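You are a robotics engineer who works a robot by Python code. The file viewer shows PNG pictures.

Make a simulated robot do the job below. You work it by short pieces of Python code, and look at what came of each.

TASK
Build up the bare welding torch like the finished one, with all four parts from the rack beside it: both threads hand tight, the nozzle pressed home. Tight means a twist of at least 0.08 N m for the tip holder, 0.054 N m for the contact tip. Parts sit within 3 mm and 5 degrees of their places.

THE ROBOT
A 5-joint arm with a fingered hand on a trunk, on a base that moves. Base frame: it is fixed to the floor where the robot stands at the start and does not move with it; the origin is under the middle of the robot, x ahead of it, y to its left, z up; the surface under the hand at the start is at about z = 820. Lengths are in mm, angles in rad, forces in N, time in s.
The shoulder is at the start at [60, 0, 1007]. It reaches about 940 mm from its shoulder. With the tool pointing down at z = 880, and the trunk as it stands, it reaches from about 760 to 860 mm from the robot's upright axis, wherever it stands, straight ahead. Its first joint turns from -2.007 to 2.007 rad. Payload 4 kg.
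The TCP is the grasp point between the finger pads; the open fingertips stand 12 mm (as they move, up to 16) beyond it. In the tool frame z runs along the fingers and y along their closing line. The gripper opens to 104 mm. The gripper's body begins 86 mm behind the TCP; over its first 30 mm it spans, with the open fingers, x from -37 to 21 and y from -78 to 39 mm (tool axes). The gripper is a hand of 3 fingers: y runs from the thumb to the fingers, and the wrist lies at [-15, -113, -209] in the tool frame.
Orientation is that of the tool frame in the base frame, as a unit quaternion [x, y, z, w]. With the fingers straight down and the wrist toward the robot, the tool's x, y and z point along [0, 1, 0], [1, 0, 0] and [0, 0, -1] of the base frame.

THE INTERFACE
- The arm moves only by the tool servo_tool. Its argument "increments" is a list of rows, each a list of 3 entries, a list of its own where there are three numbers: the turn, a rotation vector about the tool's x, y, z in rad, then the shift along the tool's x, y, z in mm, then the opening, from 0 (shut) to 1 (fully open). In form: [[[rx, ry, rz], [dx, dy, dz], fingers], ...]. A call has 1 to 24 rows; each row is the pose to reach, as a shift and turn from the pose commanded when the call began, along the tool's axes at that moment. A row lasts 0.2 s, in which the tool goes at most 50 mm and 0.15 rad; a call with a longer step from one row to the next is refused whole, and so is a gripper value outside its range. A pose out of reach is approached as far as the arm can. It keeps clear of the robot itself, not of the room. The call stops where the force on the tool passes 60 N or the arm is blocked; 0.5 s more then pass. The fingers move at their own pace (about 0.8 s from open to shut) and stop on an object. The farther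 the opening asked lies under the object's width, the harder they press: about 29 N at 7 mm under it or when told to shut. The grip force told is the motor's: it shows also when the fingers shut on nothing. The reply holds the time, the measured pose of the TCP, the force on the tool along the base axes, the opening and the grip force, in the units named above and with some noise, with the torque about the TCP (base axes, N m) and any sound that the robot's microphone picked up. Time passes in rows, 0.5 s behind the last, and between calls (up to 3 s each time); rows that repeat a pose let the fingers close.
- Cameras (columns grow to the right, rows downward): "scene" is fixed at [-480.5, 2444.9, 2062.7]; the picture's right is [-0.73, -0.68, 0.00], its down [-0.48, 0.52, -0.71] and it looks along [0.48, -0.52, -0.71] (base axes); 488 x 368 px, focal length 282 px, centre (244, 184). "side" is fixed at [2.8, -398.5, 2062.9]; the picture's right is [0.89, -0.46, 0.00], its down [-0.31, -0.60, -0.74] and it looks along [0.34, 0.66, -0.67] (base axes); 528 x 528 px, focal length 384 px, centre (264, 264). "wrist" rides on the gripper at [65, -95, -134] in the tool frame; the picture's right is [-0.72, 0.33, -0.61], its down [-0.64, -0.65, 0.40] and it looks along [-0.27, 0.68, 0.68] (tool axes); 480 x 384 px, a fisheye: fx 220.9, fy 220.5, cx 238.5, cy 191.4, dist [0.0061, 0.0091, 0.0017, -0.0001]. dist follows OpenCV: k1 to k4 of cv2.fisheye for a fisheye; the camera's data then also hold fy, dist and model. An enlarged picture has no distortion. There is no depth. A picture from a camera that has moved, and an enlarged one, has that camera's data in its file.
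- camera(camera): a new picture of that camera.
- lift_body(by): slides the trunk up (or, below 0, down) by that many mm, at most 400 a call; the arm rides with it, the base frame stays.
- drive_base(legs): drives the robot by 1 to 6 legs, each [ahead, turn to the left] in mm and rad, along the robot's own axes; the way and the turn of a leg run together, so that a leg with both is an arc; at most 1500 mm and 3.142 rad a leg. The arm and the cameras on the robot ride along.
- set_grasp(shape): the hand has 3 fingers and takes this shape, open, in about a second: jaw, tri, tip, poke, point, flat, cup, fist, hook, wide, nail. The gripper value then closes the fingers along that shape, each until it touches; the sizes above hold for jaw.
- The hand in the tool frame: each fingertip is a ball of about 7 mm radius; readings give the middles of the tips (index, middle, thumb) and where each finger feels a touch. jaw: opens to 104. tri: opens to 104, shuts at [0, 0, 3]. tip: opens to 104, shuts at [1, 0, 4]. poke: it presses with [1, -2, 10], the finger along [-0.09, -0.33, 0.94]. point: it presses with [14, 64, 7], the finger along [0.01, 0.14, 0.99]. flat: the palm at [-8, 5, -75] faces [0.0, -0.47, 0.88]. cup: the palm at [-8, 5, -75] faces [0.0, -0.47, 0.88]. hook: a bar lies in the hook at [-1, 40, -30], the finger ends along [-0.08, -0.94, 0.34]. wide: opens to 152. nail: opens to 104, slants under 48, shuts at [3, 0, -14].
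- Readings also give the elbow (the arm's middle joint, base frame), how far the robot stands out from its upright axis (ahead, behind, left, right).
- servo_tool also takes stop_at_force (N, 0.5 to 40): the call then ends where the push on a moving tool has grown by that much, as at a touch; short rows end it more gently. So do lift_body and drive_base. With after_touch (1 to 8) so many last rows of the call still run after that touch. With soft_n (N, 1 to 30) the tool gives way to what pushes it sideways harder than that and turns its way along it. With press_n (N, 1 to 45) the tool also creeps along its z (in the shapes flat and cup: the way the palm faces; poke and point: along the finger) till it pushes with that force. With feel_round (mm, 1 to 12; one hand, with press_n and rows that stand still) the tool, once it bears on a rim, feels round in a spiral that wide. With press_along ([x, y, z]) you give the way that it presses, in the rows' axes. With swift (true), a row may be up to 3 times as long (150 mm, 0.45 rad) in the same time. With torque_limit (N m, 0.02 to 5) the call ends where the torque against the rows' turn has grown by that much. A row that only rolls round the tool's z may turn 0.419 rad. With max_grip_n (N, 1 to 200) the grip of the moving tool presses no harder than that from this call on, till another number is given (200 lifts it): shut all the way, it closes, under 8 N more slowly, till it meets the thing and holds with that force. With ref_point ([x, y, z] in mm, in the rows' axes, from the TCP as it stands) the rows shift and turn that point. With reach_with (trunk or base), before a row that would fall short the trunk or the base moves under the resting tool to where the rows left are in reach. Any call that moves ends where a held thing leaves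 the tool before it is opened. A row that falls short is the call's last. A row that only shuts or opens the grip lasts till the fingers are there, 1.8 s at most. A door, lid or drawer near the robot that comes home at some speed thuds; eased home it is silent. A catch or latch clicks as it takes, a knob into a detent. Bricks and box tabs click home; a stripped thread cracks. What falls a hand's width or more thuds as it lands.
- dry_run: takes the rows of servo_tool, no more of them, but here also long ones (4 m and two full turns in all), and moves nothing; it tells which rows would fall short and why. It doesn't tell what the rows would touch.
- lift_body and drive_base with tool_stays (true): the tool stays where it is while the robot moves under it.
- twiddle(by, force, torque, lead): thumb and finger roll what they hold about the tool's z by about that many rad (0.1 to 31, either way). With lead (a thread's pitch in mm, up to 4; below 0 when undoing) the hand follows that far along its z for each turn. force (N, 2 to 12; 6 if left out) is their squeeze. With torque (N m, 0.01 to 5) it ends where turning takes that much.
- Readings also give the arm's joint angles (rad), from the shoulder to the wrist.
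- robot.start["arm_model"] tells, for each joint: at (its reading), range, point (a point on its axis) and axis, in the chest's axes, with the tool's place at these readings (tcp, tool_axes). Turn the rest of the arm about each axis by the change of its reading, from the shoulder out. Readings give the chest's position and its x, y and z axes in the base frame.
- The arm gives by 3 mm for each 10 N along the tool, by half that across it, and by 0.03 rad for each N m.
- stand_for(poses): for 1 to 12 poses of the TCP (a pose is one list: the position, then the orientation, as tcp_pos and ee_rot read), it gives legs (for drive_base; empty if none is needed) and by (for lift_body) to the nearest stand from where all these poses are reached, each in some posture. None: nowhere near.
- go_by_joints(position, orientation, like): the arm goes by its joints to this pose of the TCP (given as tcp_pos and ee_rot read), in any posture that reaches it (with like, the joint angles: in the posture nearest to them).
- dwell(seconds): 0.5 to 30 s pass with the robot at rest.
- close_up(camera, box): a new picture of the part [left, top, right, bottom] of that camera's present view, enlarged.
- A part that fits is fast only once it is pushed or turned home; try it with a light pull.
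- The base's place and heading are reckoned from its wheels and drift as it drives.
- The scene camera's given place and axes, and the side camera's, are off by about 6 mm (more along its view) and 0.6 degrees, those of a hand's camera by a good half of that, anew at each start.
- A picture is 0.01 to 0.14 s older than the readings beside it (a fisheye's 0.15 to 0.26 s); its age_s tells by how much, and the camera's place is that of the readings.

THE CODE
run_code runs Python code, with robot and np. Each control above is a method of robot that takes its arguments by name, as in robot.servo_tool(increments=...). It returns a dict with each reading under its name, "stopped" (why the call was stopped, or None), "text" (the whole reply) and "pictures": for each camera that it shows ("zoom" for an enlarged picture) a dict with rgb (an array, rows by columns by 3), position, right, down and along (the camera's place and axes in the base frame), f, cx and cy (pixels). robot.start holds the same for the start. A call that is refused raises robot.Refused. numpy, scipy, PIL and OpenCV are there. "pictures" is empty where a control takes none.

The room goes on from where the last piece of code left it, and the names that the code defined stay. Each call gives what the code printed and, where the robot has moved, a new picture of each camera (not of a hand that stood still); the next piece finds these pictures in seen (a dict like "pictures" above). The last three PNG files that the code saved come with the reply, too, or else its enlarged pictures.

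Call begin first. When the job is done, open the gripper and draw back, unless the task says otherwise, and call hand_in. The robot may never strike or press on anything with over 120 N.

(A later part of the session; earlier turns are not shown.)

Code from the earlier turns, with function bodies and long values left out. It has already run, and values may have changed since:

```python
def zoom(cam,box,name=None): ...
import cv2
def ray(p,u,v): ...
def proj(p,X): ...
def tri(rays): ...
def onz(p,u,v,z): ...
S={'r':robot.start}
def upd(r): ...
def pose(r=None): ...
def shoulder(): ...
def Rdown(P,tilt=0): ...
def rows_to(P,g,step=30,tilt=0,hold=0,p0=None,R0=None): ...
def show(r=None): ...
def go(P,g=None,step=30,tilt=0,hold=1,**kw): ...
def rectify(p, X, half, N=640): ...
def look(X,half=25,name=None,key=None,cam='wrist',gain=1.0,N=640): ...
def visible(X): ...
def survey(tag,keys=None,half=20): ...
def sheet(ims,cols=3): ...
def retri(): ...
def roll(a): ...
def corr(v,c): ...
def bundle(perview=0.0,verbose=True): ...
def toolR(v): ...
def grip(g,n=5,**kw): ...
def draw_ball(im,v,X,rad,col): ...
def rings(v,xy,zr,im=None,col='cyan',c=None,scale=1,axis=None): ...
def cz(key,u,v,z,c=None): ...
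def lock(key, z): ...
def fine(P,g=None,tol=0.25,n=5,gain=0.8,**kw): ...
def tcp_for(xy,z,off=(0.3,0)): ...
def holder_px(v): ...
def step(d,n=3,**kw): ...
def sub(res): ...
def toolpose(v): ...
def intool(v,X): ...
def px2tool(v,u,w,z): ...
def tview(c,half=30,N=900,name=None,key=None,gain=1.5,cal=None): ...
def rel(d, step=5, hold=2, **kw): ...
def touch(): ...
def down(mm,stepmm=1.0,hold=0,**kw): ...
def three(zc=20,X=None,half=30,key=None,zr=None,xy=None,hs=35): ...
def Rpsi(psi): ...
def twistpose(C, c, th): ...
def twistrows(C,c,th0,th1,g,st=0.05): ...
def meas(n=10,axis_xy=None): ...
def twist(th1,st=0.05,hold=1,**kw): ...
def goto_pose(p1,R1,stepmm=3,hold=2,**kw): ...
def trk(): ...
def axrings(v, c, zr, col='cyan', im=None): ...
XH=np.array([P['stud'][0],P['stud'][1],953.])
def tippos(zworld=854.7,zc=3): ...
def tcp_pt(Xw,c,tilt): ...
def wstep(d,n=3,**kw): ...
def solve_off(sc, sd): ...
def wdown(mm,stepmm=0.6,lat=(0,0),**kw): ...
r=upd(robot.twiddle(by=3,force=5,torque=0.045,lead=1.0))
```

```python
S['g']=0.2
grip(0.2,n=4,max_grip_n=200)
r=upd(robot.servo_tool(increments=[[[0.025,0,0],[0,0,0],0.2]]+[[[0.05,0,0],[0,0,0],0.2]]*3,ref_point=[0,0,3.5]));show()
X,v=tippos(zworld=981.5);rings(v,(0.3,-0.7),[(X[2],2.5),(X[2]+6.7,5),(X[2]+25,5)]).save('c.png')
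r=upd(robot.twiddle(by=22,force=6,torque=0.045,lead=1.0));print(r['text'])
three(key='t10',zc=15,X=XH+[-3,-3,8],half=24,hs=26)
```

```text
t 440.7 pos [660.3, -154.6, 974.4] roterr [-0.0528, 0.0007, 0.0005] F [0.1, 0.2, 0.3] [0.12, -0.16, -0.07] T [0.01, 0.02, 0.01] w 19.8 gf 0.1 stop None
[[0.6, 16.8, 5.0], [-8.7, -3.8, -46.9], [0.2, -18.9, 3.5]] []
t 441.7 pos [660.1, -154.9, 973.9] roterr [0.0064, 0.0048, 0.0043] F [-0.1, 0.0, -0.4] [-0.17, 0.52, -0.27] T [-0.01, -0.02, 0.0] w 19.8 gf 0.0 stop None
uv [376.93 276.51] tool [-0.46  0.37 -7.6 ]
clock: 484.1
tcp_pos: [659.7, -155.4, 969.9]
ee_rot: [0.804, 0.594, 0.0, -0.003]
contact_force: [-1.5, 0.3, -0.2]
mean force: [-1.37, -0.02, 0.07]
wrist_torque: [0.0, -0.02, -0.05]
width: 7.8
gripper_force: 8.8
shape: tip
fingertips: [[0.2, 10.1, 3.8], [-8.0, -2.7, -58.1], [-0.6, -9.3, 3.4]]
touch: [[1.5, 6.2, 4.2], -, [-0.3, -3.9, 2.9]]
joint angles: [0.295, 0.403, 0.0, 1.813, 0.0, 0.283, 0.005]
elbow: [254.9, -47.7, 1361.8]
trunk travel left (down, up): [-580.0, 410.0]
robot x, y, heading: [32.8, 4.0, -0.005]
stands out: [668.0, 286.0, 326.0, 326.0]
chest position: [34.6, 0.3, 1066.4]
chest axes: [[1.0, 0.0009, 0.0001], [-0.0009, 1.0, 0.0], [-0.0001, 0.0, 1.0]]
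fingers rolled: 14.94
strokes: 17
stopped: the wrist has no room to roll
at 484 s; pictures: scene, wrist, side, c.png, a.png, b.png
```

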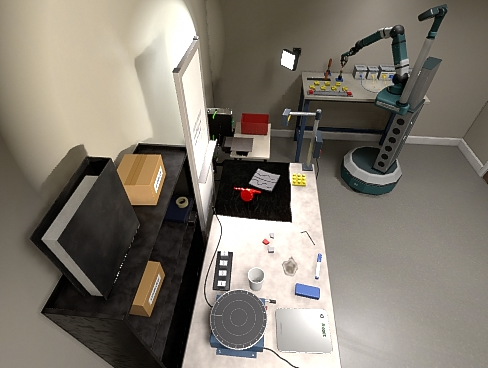

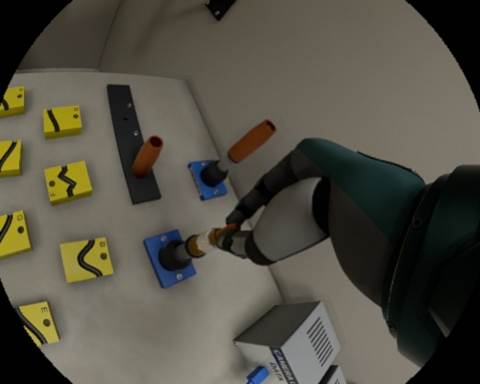

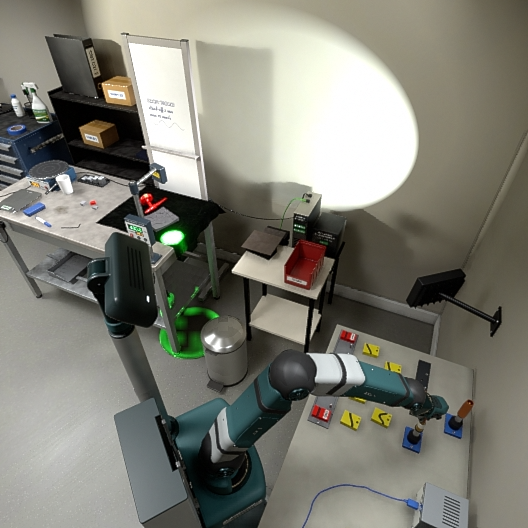

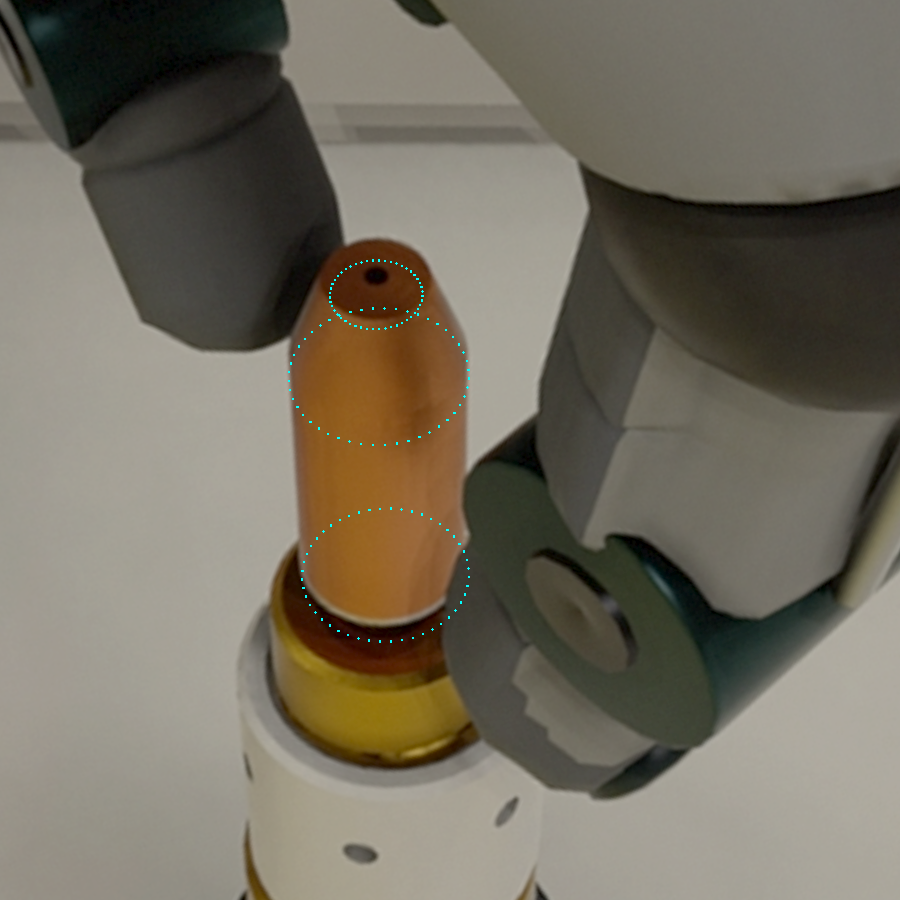

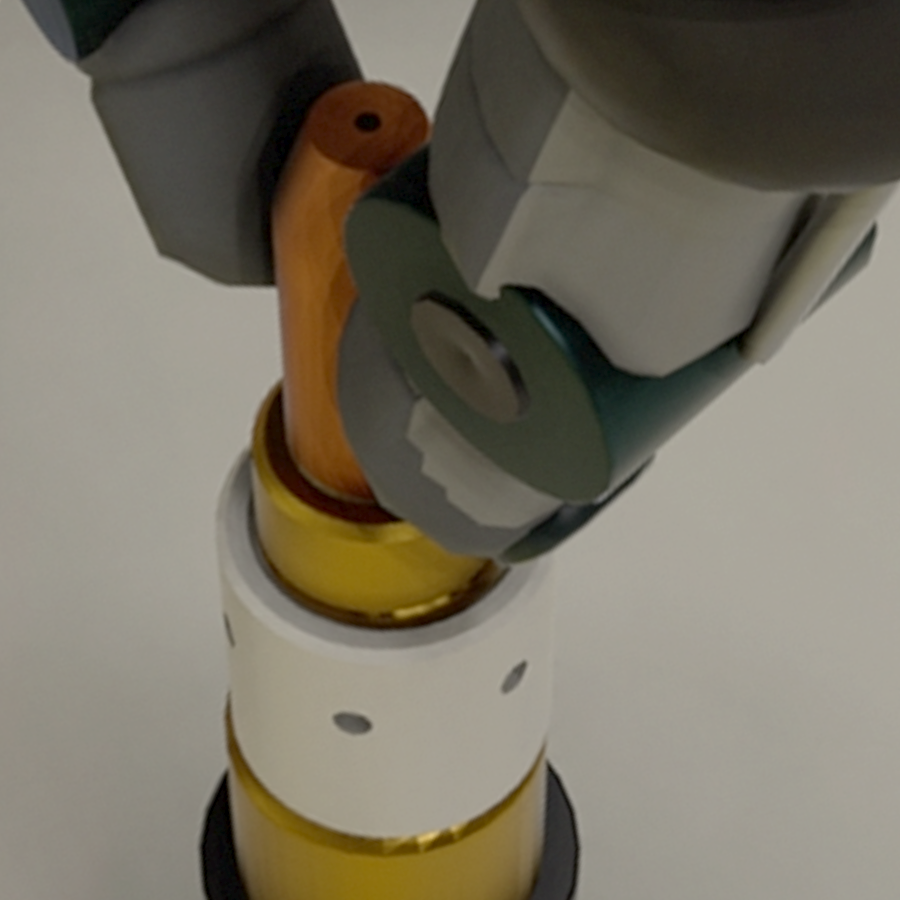

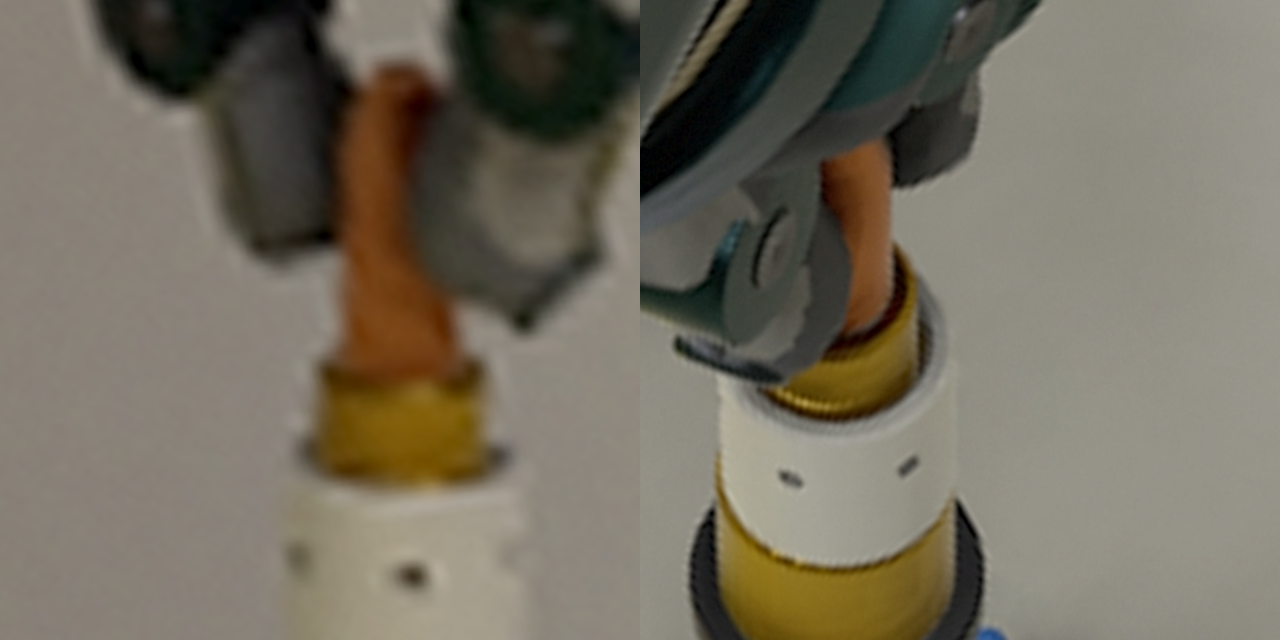

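```python
grip(0.2,n=4)
for tq in(0.04,0.05,0.06,0.07):
    r=upd(robot.twiddle(by=2,force=12,torque=tq,lead=1.0));print(tq,r['text'].split('\n')[-3:],r['tcp_pos'],r['wrist_torque'],r['contact_force'])
    if r['gripper_force']>2: grip(0.2,n=4)
X,v=tippos(zworld=978);rings(v,(0.3,-0.7),[(X[2],2.5),(X[2]+6.7,5),(X[2]+25,5)]).save('c.png')
```

```text
t 485.7 pos [660.0, -155.4, 969.9] roterr [0.0048, 0.0036, 0.0034] F [0.1, -0.1, 0.2] [-0.3, -0.13, -0.23] T [-0.04, 0.02, 0.0] w 21.9 gf 0.1 stop None
[[-0.3, 17.0, 3.7], [-9.1, -3.9, -48.5], [0.2, -17.8, 3.8]] []
0.04 ['fingers rolled: 0.489', 'strokes: 1', 'stopped: the twist at the wrist rose to the torque asked for'] [659.8, -155.9, 970.0] [-0.01, 0.01, 0.0] [0.0, -0.7, -0.2]
0.05 ['fingers rolled: 0.838', 'strokes: 2', 'stopped: the wrist has no room to roll'] [661.3, -155.6, 969.9] [0.01, -0.01, -0.01] [0.4, -0.8, 0.3]
t 506.9 pos [660.8, -154.6, 971.7] roterr [0.0048, 0.0036, 0.0051] F [0.6, 0.5, -0.1] [-0.14, -0.04, -0.7] T [0.02, 0.02, -0.01] w 20.9 gf 0.1 stop None
[[-0.7, 17.8, 4.6], [-8.3, -4.5, -48.5], [0.1, -18.2, 3.0]] []
0.06 ['fingers rolled: 0.873', 'strokes: 2', 'stopped: the wrist has no room to roll'] [660.9, -156.2, 969.7] [0.0, -0.02, -0.02] [0.5, 0.1, 0.8]
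t 521.5 pos [660.7, -156.0, 970.1] roterr [0.0032, 0.0024, 0.0028] F [-0.1, 0.2, 0.2] [0.26, -0.11, -0.2] T [-0.02, -0.01, -0.03] w 19.7 gf 0.0 stop None
[[0.1, 17.6, 4.0], [-8.7, -3.9, -47.8], [-0.8, -18.9, 3.1]] []
0.07 ['fingers rolled: 1.117', 'strokes: 2', 'stopped: the wrist has no room to roll'] [660.5, -156.0, 970.7] [-0.01, -0.02, -0.03] [-0.5, -1.2, 0.4]
t 536.1 pos [660.7, -155.5, 971.1] roterr [0.0032, 0.0024, 0.0036] F [-0.2, 0.0, 0.8] [-0.22, -0.63, -0.55] T [0.0, 0.03, 0.01] w 20.9 gf 0.0 stop None
[[-0.3, 18.3, 3.1], [-8.3, -4.7, -46.7], [-0.3, -18.7, 3.5]] []
uv [374.64 307.57] tool [ 0.56 -0.91 -6.9 ]
at 536 s; pictures: scene, wrist, side, c.png
```

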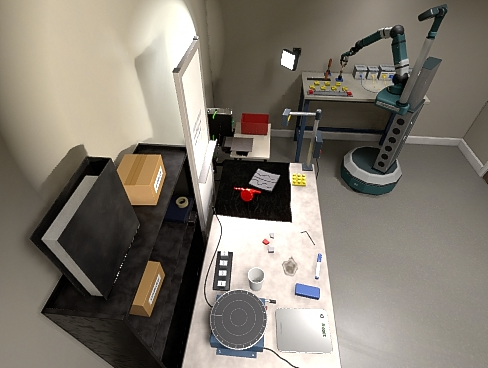

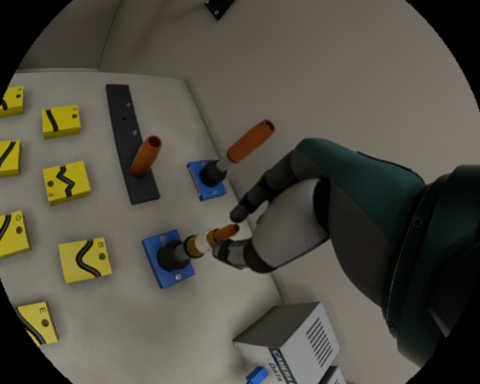

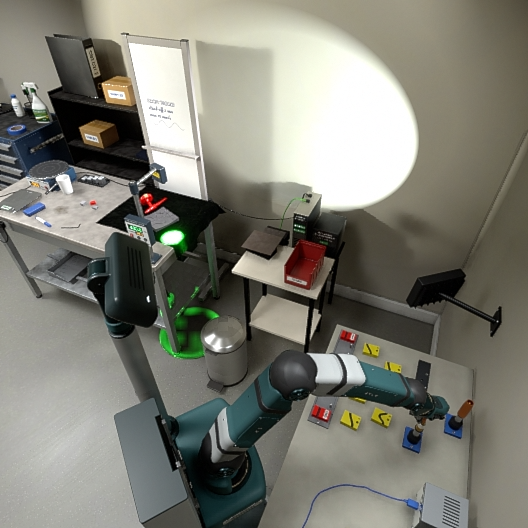

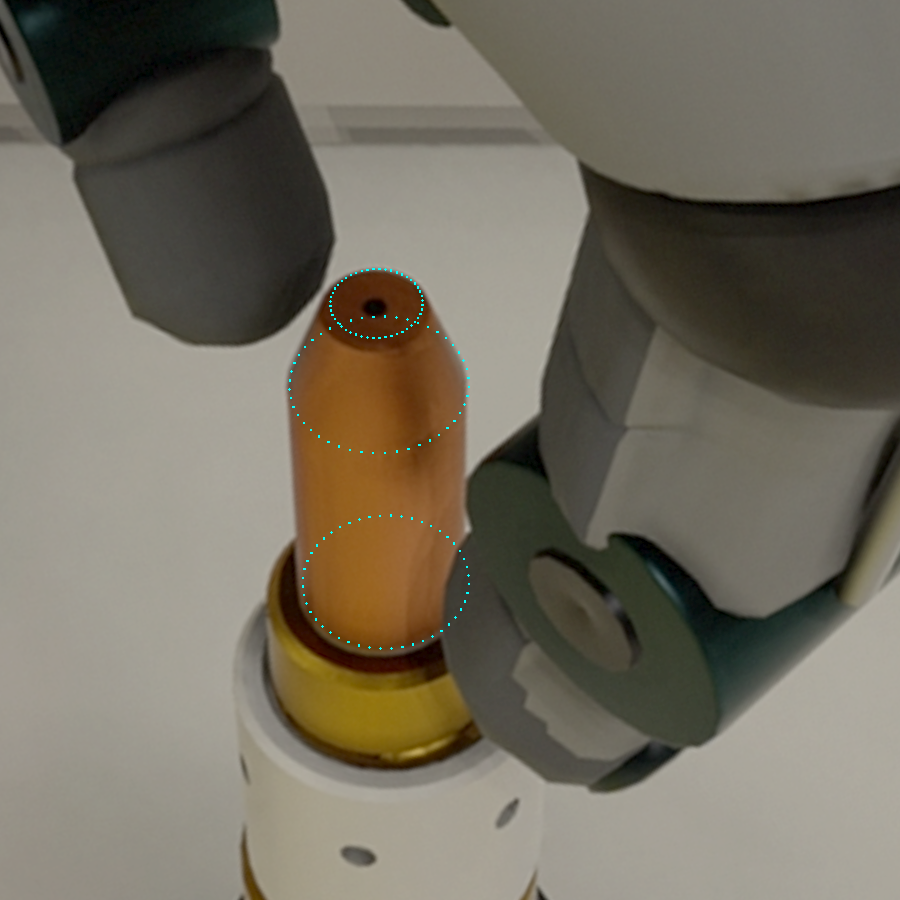

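```python
TT2=None
def tipaxis(zworld=978):
    v=tview([0,0,3],N=900,half=25);p,R=pose()
    g=cv2.GaussianBlur(v['rgb'][...,0].astype(np.float32),(0,0),4)-cv2.GaussianBlur(v['rgb'][...,0].astype(np.float32),(0,0),14)
    hs=cv2.cvtColor(cv2.GaussianBlur(v['rgb'],(0,0),12),cv2.COLOR_RGB2HSV);m=(hs[...,1]>150)
    g[~m]=0;g[:200]=0;g[400:]=0;g[:,:280]=0;g[:,500:]=0
    y,x=np.unravel_index(np.argmin(g),g.shape)
    o,d=ray(v,x,y);up=R.inv().apply([0,0,1.]);h=zworld-p[2]
    top=o+d*(h-o@up)/(d@up);Xp=top+up*(3.5-top[2])/up[2]
    print('uv',x,y,'axis at pinch',Xp);return Xp,v
cp=np.array([0.1,-0.5,3.5]);p,R=pose();C=p+R.apply(cp);S['th']=0
def centre(n=5,tx=0.35,ty=0.8):
    for i in range(n):
        Xp,v=tipaxis();e=Xp-cp
        if abs(e[0])<tx and abs(e[1])<ty: break
        upd(step((e[0]*0.9,e[1]*0.7,0)))
    return Xp,v
twist(-0.2,hold=2);show()
Xp,v=centre()
axrings(v,cp,[(11.5,2.5),(4.8,5),(-13.5,5)]).save('a.png')
```

```text
t 537.4 pos [660.1, -158.1, 971.2] roterr [-0.0093, -0.1189, -0.1727] F [-0.1, -1.1, 0.1] [0.04, -0.7, 0.0] T [0.0, 0.0, -0.01] w 20.9 gf 0.1 stop None
uv 383 285 axis at pinch [0.43 0.33 3.5 ]
uv 402 287 axis at pinch [-0.32 -0.41  3.5 ]
uv 394 296 axis at pinch [ 0.13 -0.37  3.5 ]
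at 539 s; pictures: scene, wrist, side, a.png
```

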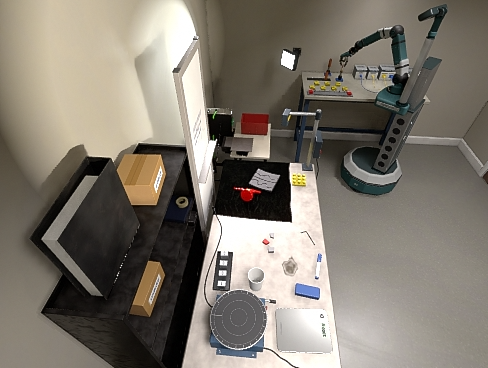

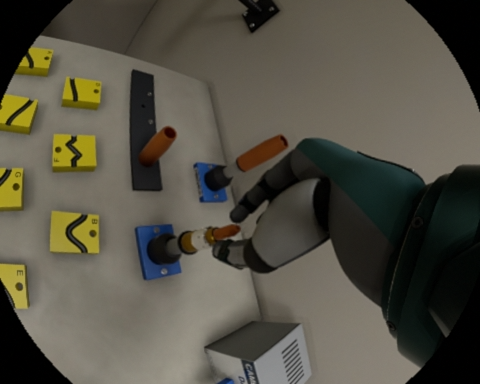

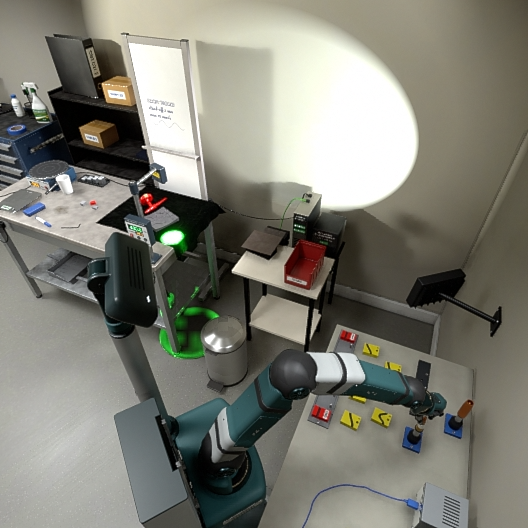

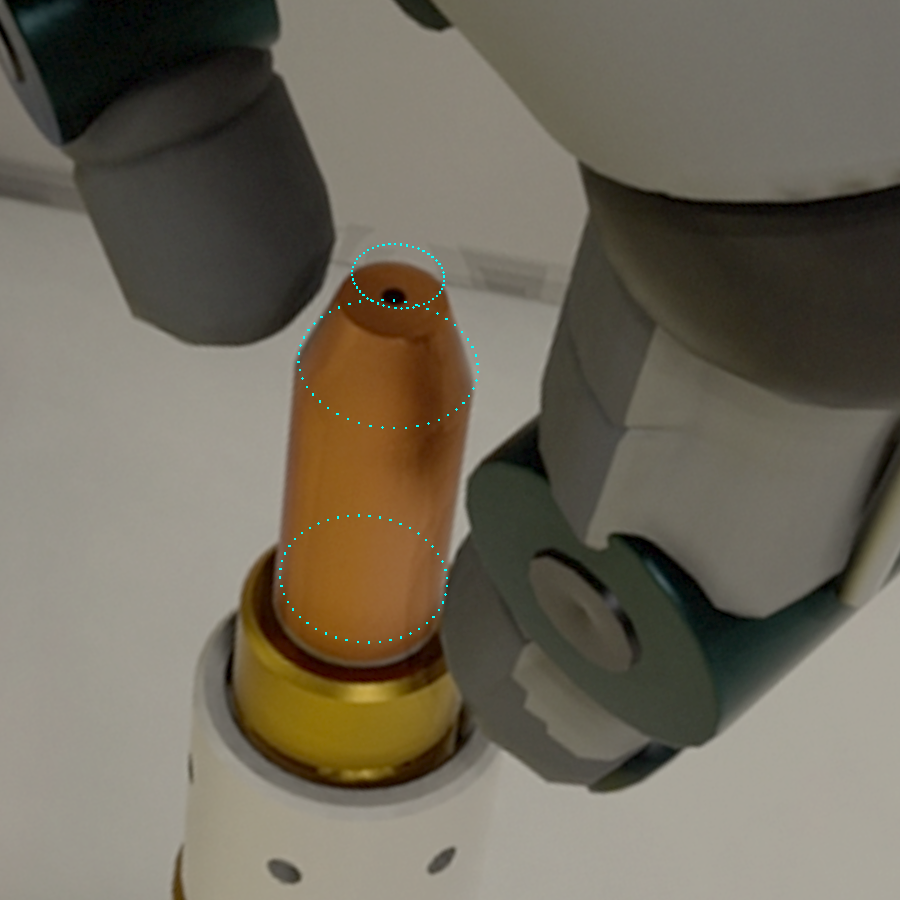

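```python
class Slip(Exception): pass
def gmeas(n=6,lim=7):
    Ts=[];Fs=[]
    for i in range(n):
        r=upd(robot.dwell(seconds=0.5));Ts.append(r['wrist_torque']);Fs.append(r['mean force'])
        if np.hypot(*r['contact_force'][:2])>lim:
            print('side force',r['contact_force'],r['fingertips']);grip(0.2,n=4);raise Slip
    T=np.mean(Ts,0);Fm=np.mean(Fs,0);p,R=pose();Ta=T-np.cross(R.apply(cp)/1000,Fm)
    print('th %.2f T %.3f (%.3f)'%(S['th'],Ta[2],0.02/np.sqrt(n)),'Txy',np.round(Ta[:2],3).tolist(),'Ftool',R.inv().apply(Fm),'gf',r['gripper_force'],'tips',r['fingertips'][0],r['fingertips'][2],'touch',r.get('touch'))
    return Ta[2],R.inv().apply(Fm)
wstep((0,0,-2));centre()
try:
    grip(0,n=5,max_grip_n=7);gmeas(2);grip(0,n=2,max_grip_n=11);gmeas(3)
    for th in(-0.12,-0.04,0.04,0.12,0.2,0.28,0.36):
        twist(th,st=0.04,hold=0);T,Ft=gmeas(6)
        if T>0.085: break
    gmeas(12)
    tview([0,0,3],N=900,half=25,name='a.png')
except Slip: pass
```

```text
t 539.7 pos [662.3, -156.2, 969.2] roterr [-0.0091, -0.119, -0.1686] F [-0.7, -0.5, 0.5] [-0.02, -0.15, -0.16] T [0.0, 0.0, -0.01] w 20.9 gf 0.1 stop None
uv 397 259 axis at pinch [-0.08 -0.01  3.5 ]
t 541.6 pos [662.4, -156.6, 968.9] roterr [-0.0119, -0.1185, -0.1661] F [0.2, -0.9, 0.0] [0.35, -0.57, 0.11] T [-0.01, -0.05, -0.03] w 5.1 gf 6.4 stop None
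[[0.9, 8.1, 4.3], [-9.0, -4.5, -56.0], [0.3, -11.7, 2.2]] [('touch', [[1.6, 3.6, 4.1], None, [1.0, -5.5, 3.2]])]
th -0.20 T 0.005 (0.014) Txy [-0.023, 0.001] Ftool [-0.52  0.26  0.08] gf 7.4 tips [0.9, 8.1, 4.3] [0.3, -11.7, 2.2] touch [[0.9, 4.4, 4.2], None, [0.8, -5.6, 2.2]]
t 543.1 pos [662.7, -156.6, 969.0] roterr [-0.0119, -0.1185, -0.1688] F [0.6, -1.3, 0.1] [0.27, -1.26, -0.41] T [-0.01, -0.06, 0.0] w 3.9 gf 11.5 stop None
[[0.9, 8.1, 4.3], [-9.9, -2.9, -59.0], [0.3, -11.7, 2.2]] [('touch', [[0.7, 4.2, 3.8], None, [0.8, -6.3, 2.7]])]
th -0.20 T 0.002 (0.012) Txy [-0.021, -0.041] Ftool [-1.44  0.87  0.14] gf 10.9 tips [0.9, 8.1, 4.3] [0.0, -11.4, 3.2] touch [[1.3, 2.9, 4.2], None, [0.2, -5.4, 2.0]]
th -0.12 T -0.014 (0.008) Txy [-0.01, -0.019] Ftool [-1.57  1.45  1.32] gf 10.9 tips [2.3, 8.4, 4.6] [1.6, -11.1, 3.0] touch [[2.3, 3.5, 4.4], None, [0.5, -6.1, 2.9]]
th -0.04 T 0.021 (0.008) Txy [-0.012, -0.03] Ftool [-3.81  1.94  0.49] gf 11.1 tips [2.3, 8.4, 4.6] [-0.4, -11.6, 3.7] touch [[2.2, 3.7, 5.3], None, [0.4, -6.2, 3.5]]
th 0.04 T 0.039 (0.008) Txy [-0.022, -0.006] Ftool [-4.95 -0.14  0.01] gf 11.5 tips [2.3, 8.4, 4.3] [0.5, -10.6, 3.6] touch [[2.1, 3.8, 4.9], None, [2.1, -5.7, 2.1]]
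th 0.12 T 0.030 (0.008) Txy [-0.022, -0.009] Ftool [-4.7   0.53  1.57] gf 10.6 tips [2.3, 8.4, 4.3] [0.5, -10.6, 3.6] touch [[1.3, 3.9, 4.3], None, [2.2, -6.4, 3.1]]
th 0.20 T 0.023 (0.008) Txy [-0.027, 0.012] Ftool [-3.19 -0.4   0.61] gf 11.6 tips [0.8, 8.1, 4.8] [1.6, -10.8, 3.2] touch [[0.9, 3.8, 4.3], None, [1.6, -6.4, 2.7]]
th 0.28 T 0.012 (0.008) Txy [-0.014, -0.02] Ftool [ 0.13 -0.2   0.83] gf 11.0 tips [2.2, 8.6, 5.3] [1.1, -12.0, 3.0] touch [[2.3, 3.4, 5.6], None, [0.7, -6.1, 2.9]]
th 0.36 T 0.027 (0.008) Txy [-0.026, 0.005] Ftool [-0.27 -1.13  0.75] gf 11.0 tips [2.2, 7.1, 3.7] [1.0, -11.8, 3.1] touch [[1.9, 3.1, 4.3], None, [0.8, -6.8, 3.5]]
th 0.36 T 0.039 (0.006) Txy [-0.027, -0.01] Ftool [-0.29 -0.92  0.65] gf 11.3 tips [0.9, 7.9, 3.6] [-0.1, -12.4, 3.4] touch [[1.1, 3.4, 3.8], None, [1.3, -7.9, 3.9]]
at 578 s; pictures: scene, wrist, side, a.png
```

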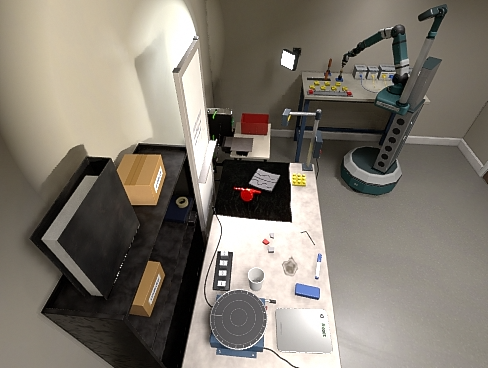

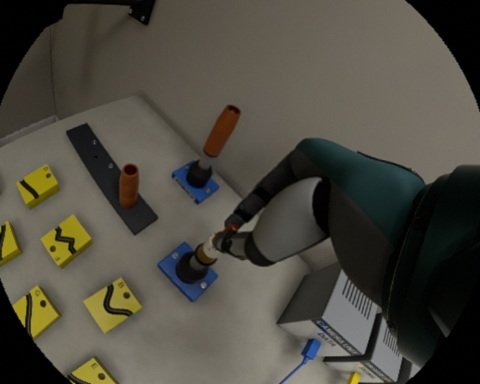

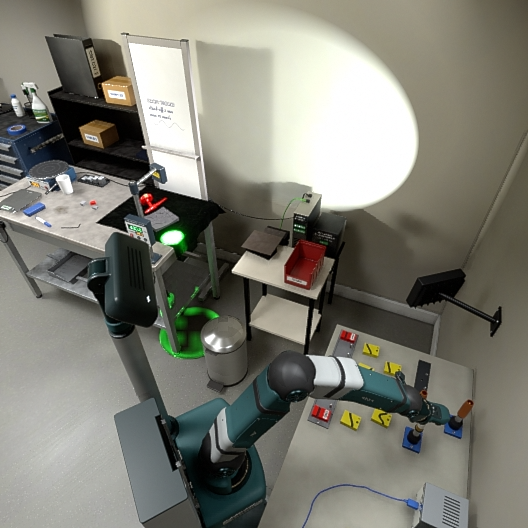

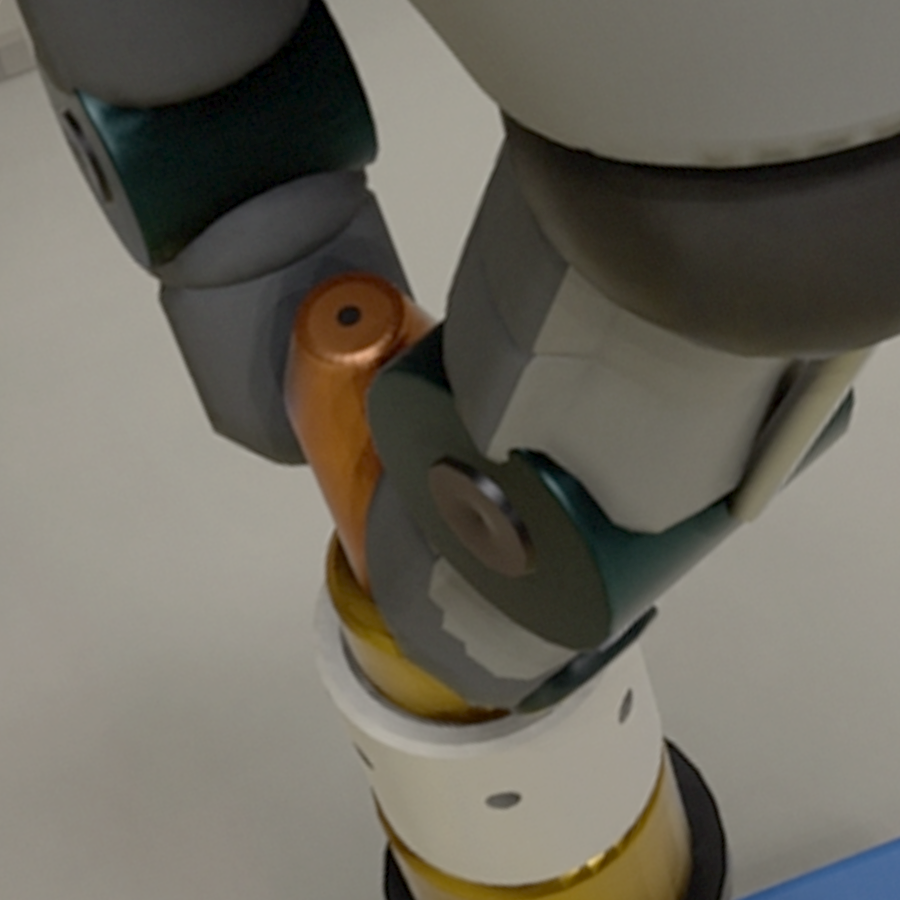

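```python
try:
    grip(0,n=2,max_grip_n=18);gmeas(3,lim=9)
    for th in(0.43,0.5,0.57):
        twist(th,st=0.035,hold=0);T,Ft=gmeas(6,lim=9)
        if T>0.085: break
    gmeas(10,lim=9)
    tview([0,0,3],N=900,half=25,name='a.png')
    grip(0.2,n=4)
except Slip: pass
```

```text
t 578.3 pos [661.3, -157.0, 968.2] roterr [-0.033, 0.2207, 0.3043] F [-1.3, 0.4, -0.6] [-0.45, 1.5, -1.01] T [-0.02, -0.03, 0.05] w 3.7 gf 17.9 stop None
[[2.2, 6.4, 3.9], [-9.5, -3.2, -58.2], [-0.5, -11.1, 2.5]] [('touch', [[1.1, 2.9, 4.1], None, [1.9, -6.3, 2.8]])]
th 0.36 T 0.018 (0.012) Txy [-0.02, 0.013] Ftool [-0.24 -2.42  0.96] gf 18.7 tips [2.1, 6.0, 4.3] [1.5, -11.4, 3.2] touch [[2.2, 4.3, 4.1], None, [1.4, -5.1, 3.9]]
th 0.43 T 0.043 (0.008) Txy [-0.035, 0.001] Ftool [-0.65 -1.61  0.32] gf 18.2 tips [0.6, 7.9, 4.9] [-0.1, -10.9, 2.8] touch [[1.3, 4.5, 3.6], None, [1.1, -6.3, 3.2]]
th 0.50 T 0.060 (0.008) Txy [-0.034, -0.001] Ftool [-1.36 -1.08 -0.54] gf 18.0 tips [0.6, 7.9, 4.9] [-0.1, -10.9, 2.8] touch [[1.5, 3.7, 3.4], None, [1.6, -6.3, 3.1]]
th 0.57 T 0.068 (0.008) Txy [-0.045, -0.01] Ftool [-0.27 -0.44 -0.1 ] gf 18.5 tips [2.8, 6.8, 4.2] [2.3, -10.8, 3.4] touch [[1.4, 4.3, 4.2], None, [0.7, -5.1, 3.3]]
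th 0.57 T 0.053 (0.006) Txy [-0.044, -0.01] Ftool [ 1.31 -0.72  0.57] gf 18.2 tips [1.1, 7.2, 3.5] [1.4, -10.6, 2.7] touch [[0.9, 3.4, 4.0], None, [0.3, -5.8, 3.8]]
t 599.0 pos [661.4, -157.9, 968.0] roterr [-0.0845, 0.3643, 0.4714] F [-0.3, 0.3, -0.6] [0.25, 0.31, -0.44] T [0.01, 0.02, 0.03] w 23.9 gf 0.0 stop None
[[0.2, 17.6, 4.6], [-8.6, -3.7, -47.3], [1.4, -19.1, 3.7]] []
at 599 s; pictures: scene, wrist, side, a.png
```

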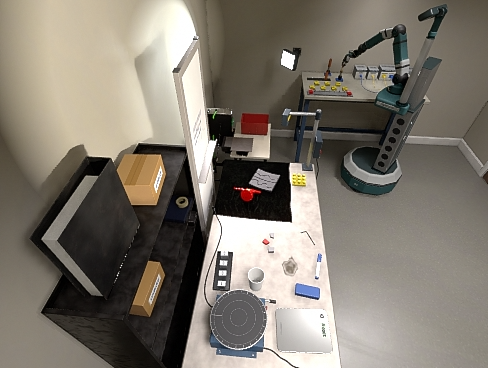

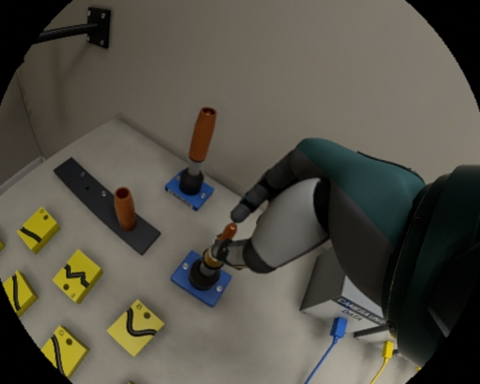

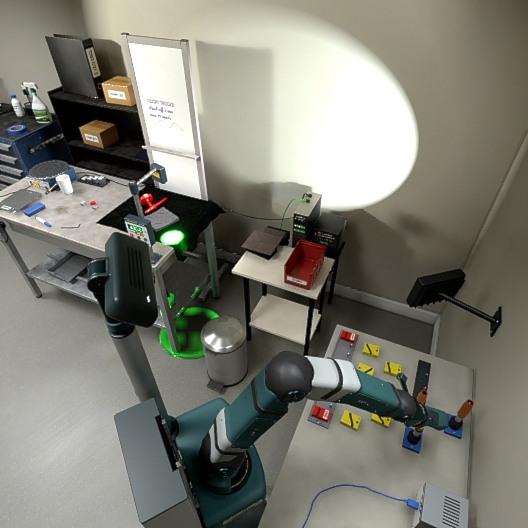

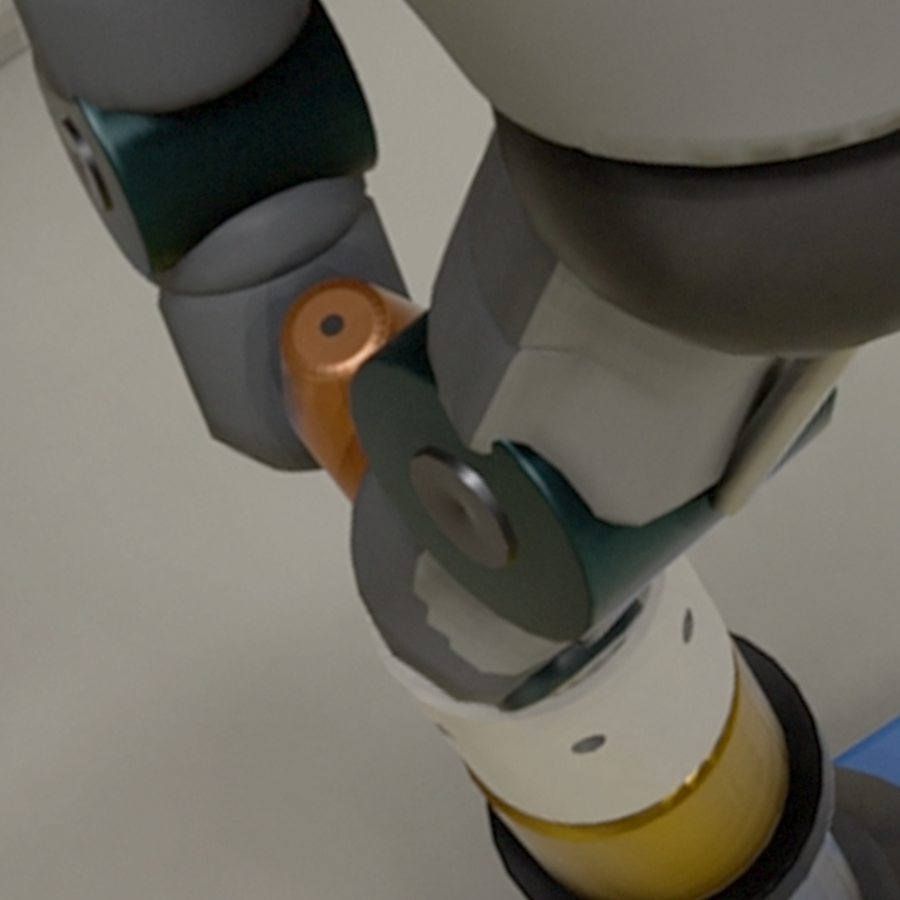

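```python
cp=np.array([0.4,-0.8,3.5])
twist(0.0,hold=2);show();centre()
try:
    grip(0,n=5,max_grip_n=8);gmeas(1);grip(0,n=2,max_grip_n=17);gmeas(2,lim=8);grip(0,n=2,max_grip_n=26);gmeas(2,lim=10)
    for th in(0.1,0.2,0.3,0.4,0.5):
        twist(th,st=0.05,hold=0);T,Ft=gmeas(6,lim=10)
        if T>0.09: break
    gmeas(8,lim=10)
    tview([0,0,3],N=900,half=25,name='a.png')
    grip(0.2,n=4)
except Slip: pass
```

```text
t 601.9 pos [661.6, -155.5, 969.3] roterr [0.0004, 0.0028, 0.0039] F [0.6, 0.9, 0.5] [-0.2, 0.24, -0.12] T [-0.02, 0.01, 0.02] w 23.9 gf 0.0 stop None
uv 392 292 axis at pinch [ 0.   -1.86  3.5 ]
uv 372 285 axis at pinch [ 0.45 -0.6   3.5 ]
t 605.1 pos [660.9, -156.5, 969.7] roterr [0.0004, 0.0028, 0.0033] F [-1.6, -0.5, -0.4] [-0.62, -0.25, 0.15] T [0.0, 0.01, 0.0] w 6.6 gf 6.6 stop None
[[1.0, 10.7, 3.7], [-8.4, -2.0, -58.3], [-0.1, -10.6, 2.6]] [('touch', [[1.1, 4.2, 3.7], None, [1.3, -5.1, 3.6]])]
th 0.00 T -0.011 (0.020) Txy [-0.019, 0.005] Ftool [-0.74 -1.33  0.02] gf 7.2 tips [1.0, 10.7, 3.7] [-0.1, -10.6, 2.6] touch [[1.2, 4.5, 3.7], None, [1.6, -4.9, 2.2]]
t 606.5 pos [659.8, -156.0, 969.7] roterr [0.0004, 0.0028, 0.0051] F [-2.5, -0.7, -0.9] [-1.79, -1.0, 0.09] T [-0.03, -0.03, 0.01] w 6.0 gf 16.9 stop None
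[[0.3, 8.8, 2.8], [-8.4, -2.0, -58.3], [0.1, -9.8, 3.0]] [('touch', [[1.5, 4.9, 3.6], None, [1.3, -5.2, 3.2]])]
th 0.00 T -0.012 (0.014) Txy [0.003, 0.026] Ftool [-1.6  -2.32  0.05] gf 17.2 tips [0.3, 8.8, 2.8] [0.1, -9.8, 3.0] touch [[1.9, 5.4, 2.9], None, [1.7, -4.6, 2.7]]
t 608.1 pos [659.8, -156.3, 969.4] roterr [0.0004, 0.0028, 0.0048] F [-2.5, -1.6, -0.9] [-2.58, -1.23, 0.06] T [-0.05, 0.02, 0.01] w 6.3 gf 25.9 stop None
[[0.3, 8.8, 2.8], [-8.4, -2.0, -58.3], [-0.3, -8.7, 3.3]] [('touch', [[2.8, 5.1, 2.3], None, [0.8, -4.1, 3.1]])]
th 0.00 T -0.008 (0.014) Txy [0.005, -0.02] Ftool [-2.33 -2.34  0.02] gf 26.3 tips [0.3, 8.8, 2.8] [0.5, -8.8, 1.6] touch [[2.2, 5.1, 2.6], None, [0.6, -5.2, 2.0]]
th 0.10 T 0.021 (0.008) Txy [-0.026, -0.015] Ftool [-1.08 -3.11  0.  ] gf 26.2 tips [0.3, 8.8, 2.8] [-0.2, -9.0, 2.1] touch [[2.3, 5.6, 2.9], None, [0.6, -5.0, 2.8]]
th 0.20 T 0.044 (0.008) Txy [-0.036, -0.002] Ftool [-1.13 -2.69 -0.1 ] gf 25.8 tips [1.0, 7.7, 3.8] [-0.7, -9.6, 1.7] touch [[1.1, 5.0, 3.4], None, [1.0, -5.5, 3.2]]
th 0.30 T 0.050 (0.008) Txy [-0.06, -0.022] Ftool [-4.87 -4.05 -0.89] gf 26.1 tips [1.3, 7.9, 2.7] [1.0, -9.1, 1.4] touch [[2.4, 3.7, 4.3], None, [1.5, -5.0, 2.8]]
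th 0.40 T 0.065 (0.008) Txy [-0.059, -0.011] Ftool [-4.95 -3.65 -1.32] gf 26.2 tips [1.3, 7.9, 2.7] [-0.2, -8.8, 1.6] touch [[2.6, 3.7, 4.4], None, [2.3, -5.2, 3.2]]
side force [-8.6, -5.7, 0.7] [[2.0, 7.2, 3.0], [-8.4, -2.0, -58.3], [1.3, -7.9, 1.8]]
t 628.7 pos [658.0, -159.1, 967.4] roterr [-0.064, 0.3121, 0.4167] F [0.3, 0.8, -0.5] [-2.6, -3.58, -0.74] T [-0.02, 0.01, 0.01] w 22.2 gf 0.1 stop None
[[-0.6, 18.6, 3.1], [-9.2, -3.5, -46.6], [0.2, -17.8, 2.9]] []
at 629 s; pictures: scene, wrist, side, 947_zoom.png, 949_zoom.png
```

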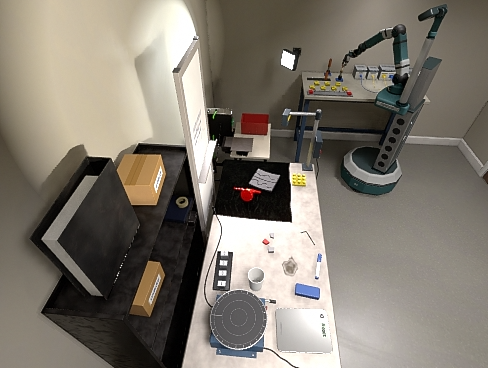

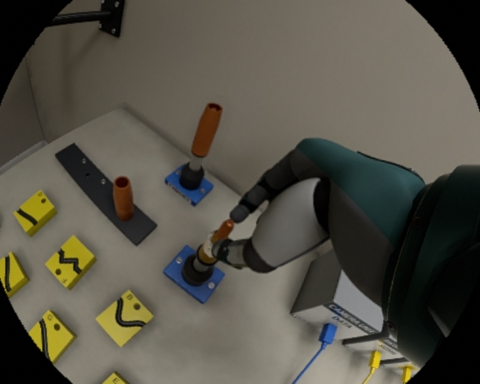

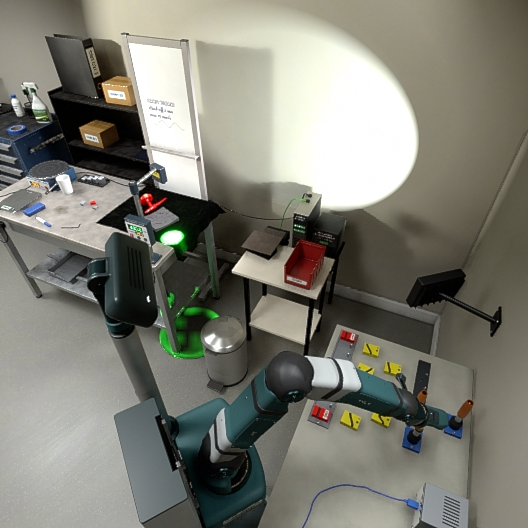

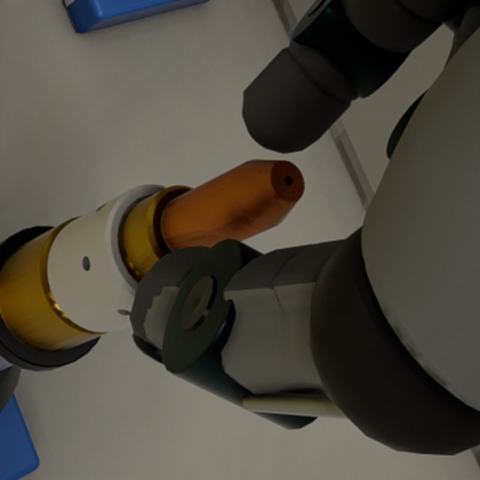

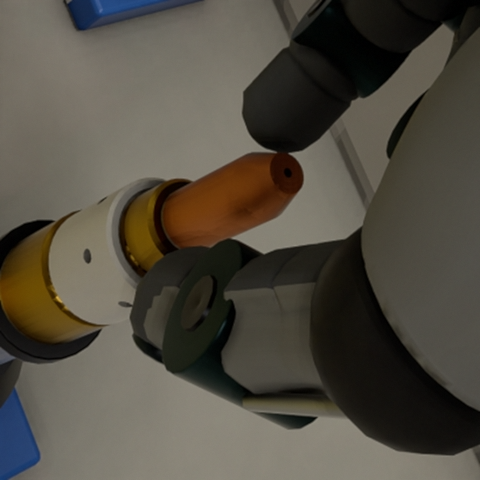

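```python
cp=np.array([-0.4,-0.1,3.5])
def stroke(th0,th1,Fg,st=0.075,nm=4):
    twist(th0,hold=2);centre(6,0.3,0.6)
    try:
        upd(robot.servo_tool(increments=[[[0,0,0],[0,0,0],0]]*4,max_grip_n=8));S['g']=0
        r=upd(robot.servo_tool(increments=[[[0,0,0],[0,0,0],0]]*1,max_grip_n=Fg));print('gripped',r['gripper_force'],pose()[1].inv().apply(r['contact_force']),r.get('touch'))
        r=twist(th1,st=st,hold=0);print('end T',r['wrist_torque'],'F',pose()[1].inv().apply(r['contact_force']),r['gripper_force'],r.get('touch'))
        gmeas(nm,lim=11)
        grip(0.2,n=4)
    except Slip: pass
for k in range(2): stroke(-0.15,0.45,22)
```

```text
uv 382 281 axis at pinch [ 1.27 -1.03  3.5 ]
uv 398 266 axis at pinch [-0.51 -0.04  3.5 ]
gripped 22.0 [-1.22  1.83  0.  ] [[0.7, 5.4, 4.2], None, [-0.1, -5.3, 2.1]]
end T [-0.02, 0.02, 0.05] F [-0.67  0.64  0.01] 16.6 [[0.2, 5.4, 4.5], None, [-1.3, -5.3, 1.7]]
side force [6.6, 13.3, 0.0] [[3.4, 3.5, 3.4], [-7.8, -1.6, -59.2], [-5.1, -8.0, 1.7]]
t 639.9 pos [660.7, -152.9, 969.6] roterr [-0.0544, 0.2791, 0.3754] F [0.1, -1.0, -0.2] [1.63, 4.57, 0.12] T [0.01, 0.0, 0.02] w 21.7 gf 0.2 stop None
[[0.6, 17.5, 3.8], [-9.0, -3.7, -48.2], [0.0, -17.9, 2.5]] []
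uv 392 251 axis at pinch [-0.59  0.66  3.5 ]
uv 406 263 axis at pinch [-0.48 -0.81  3.5 ]
uv 398 242 axis at pinch [-0.89  0.54  3.5 ]
uv 399 256 axis at pinch [-0.52 -0.09  3.5 ]
gripped 22.2 [-0.39 -0.13  0.44] [[1.1, 5.2, 3.7], None, [0.3, -5.2, 3.0]]
end T [-0.07, 0.01, 0.08] F [ 1.02 -2.08  0.62] 19.5 [[1.7, 3.7, 3.5], None, [-1.4, -4.8, 3.0]]
th 0.45 T 0.044 (0.010) Txy [-0.062, 0.011] Ftool [-1.33 -1.48 -0.28] gf 21.8 tips [0.8, 7.9, 3.9] [-0.6, -9.0, 2.8] touch [[2.2, 4.3, 4.1], None, [1.3, -4.8, 1.9]]
t 653.4 pos [659.7, -156.6, 970.2] roterr [-0.0491, 0.2801, 0.3824] F [-0.4, 0.4, 0.2] [-0.69, -0.47, -0.79] T [-0.03, 0.0, 0.04] w 22.4 gf 0.0 stop None
[[-0.1, 18.4, 4.4], [-8.9, -4.2, -47.1], [-0.1, -18.4, 3.1]] []
at 653 s; pictures: scene, wrist, side, 1003_zoom.png, 1005_zoom.png, 1007_zoom.png
```

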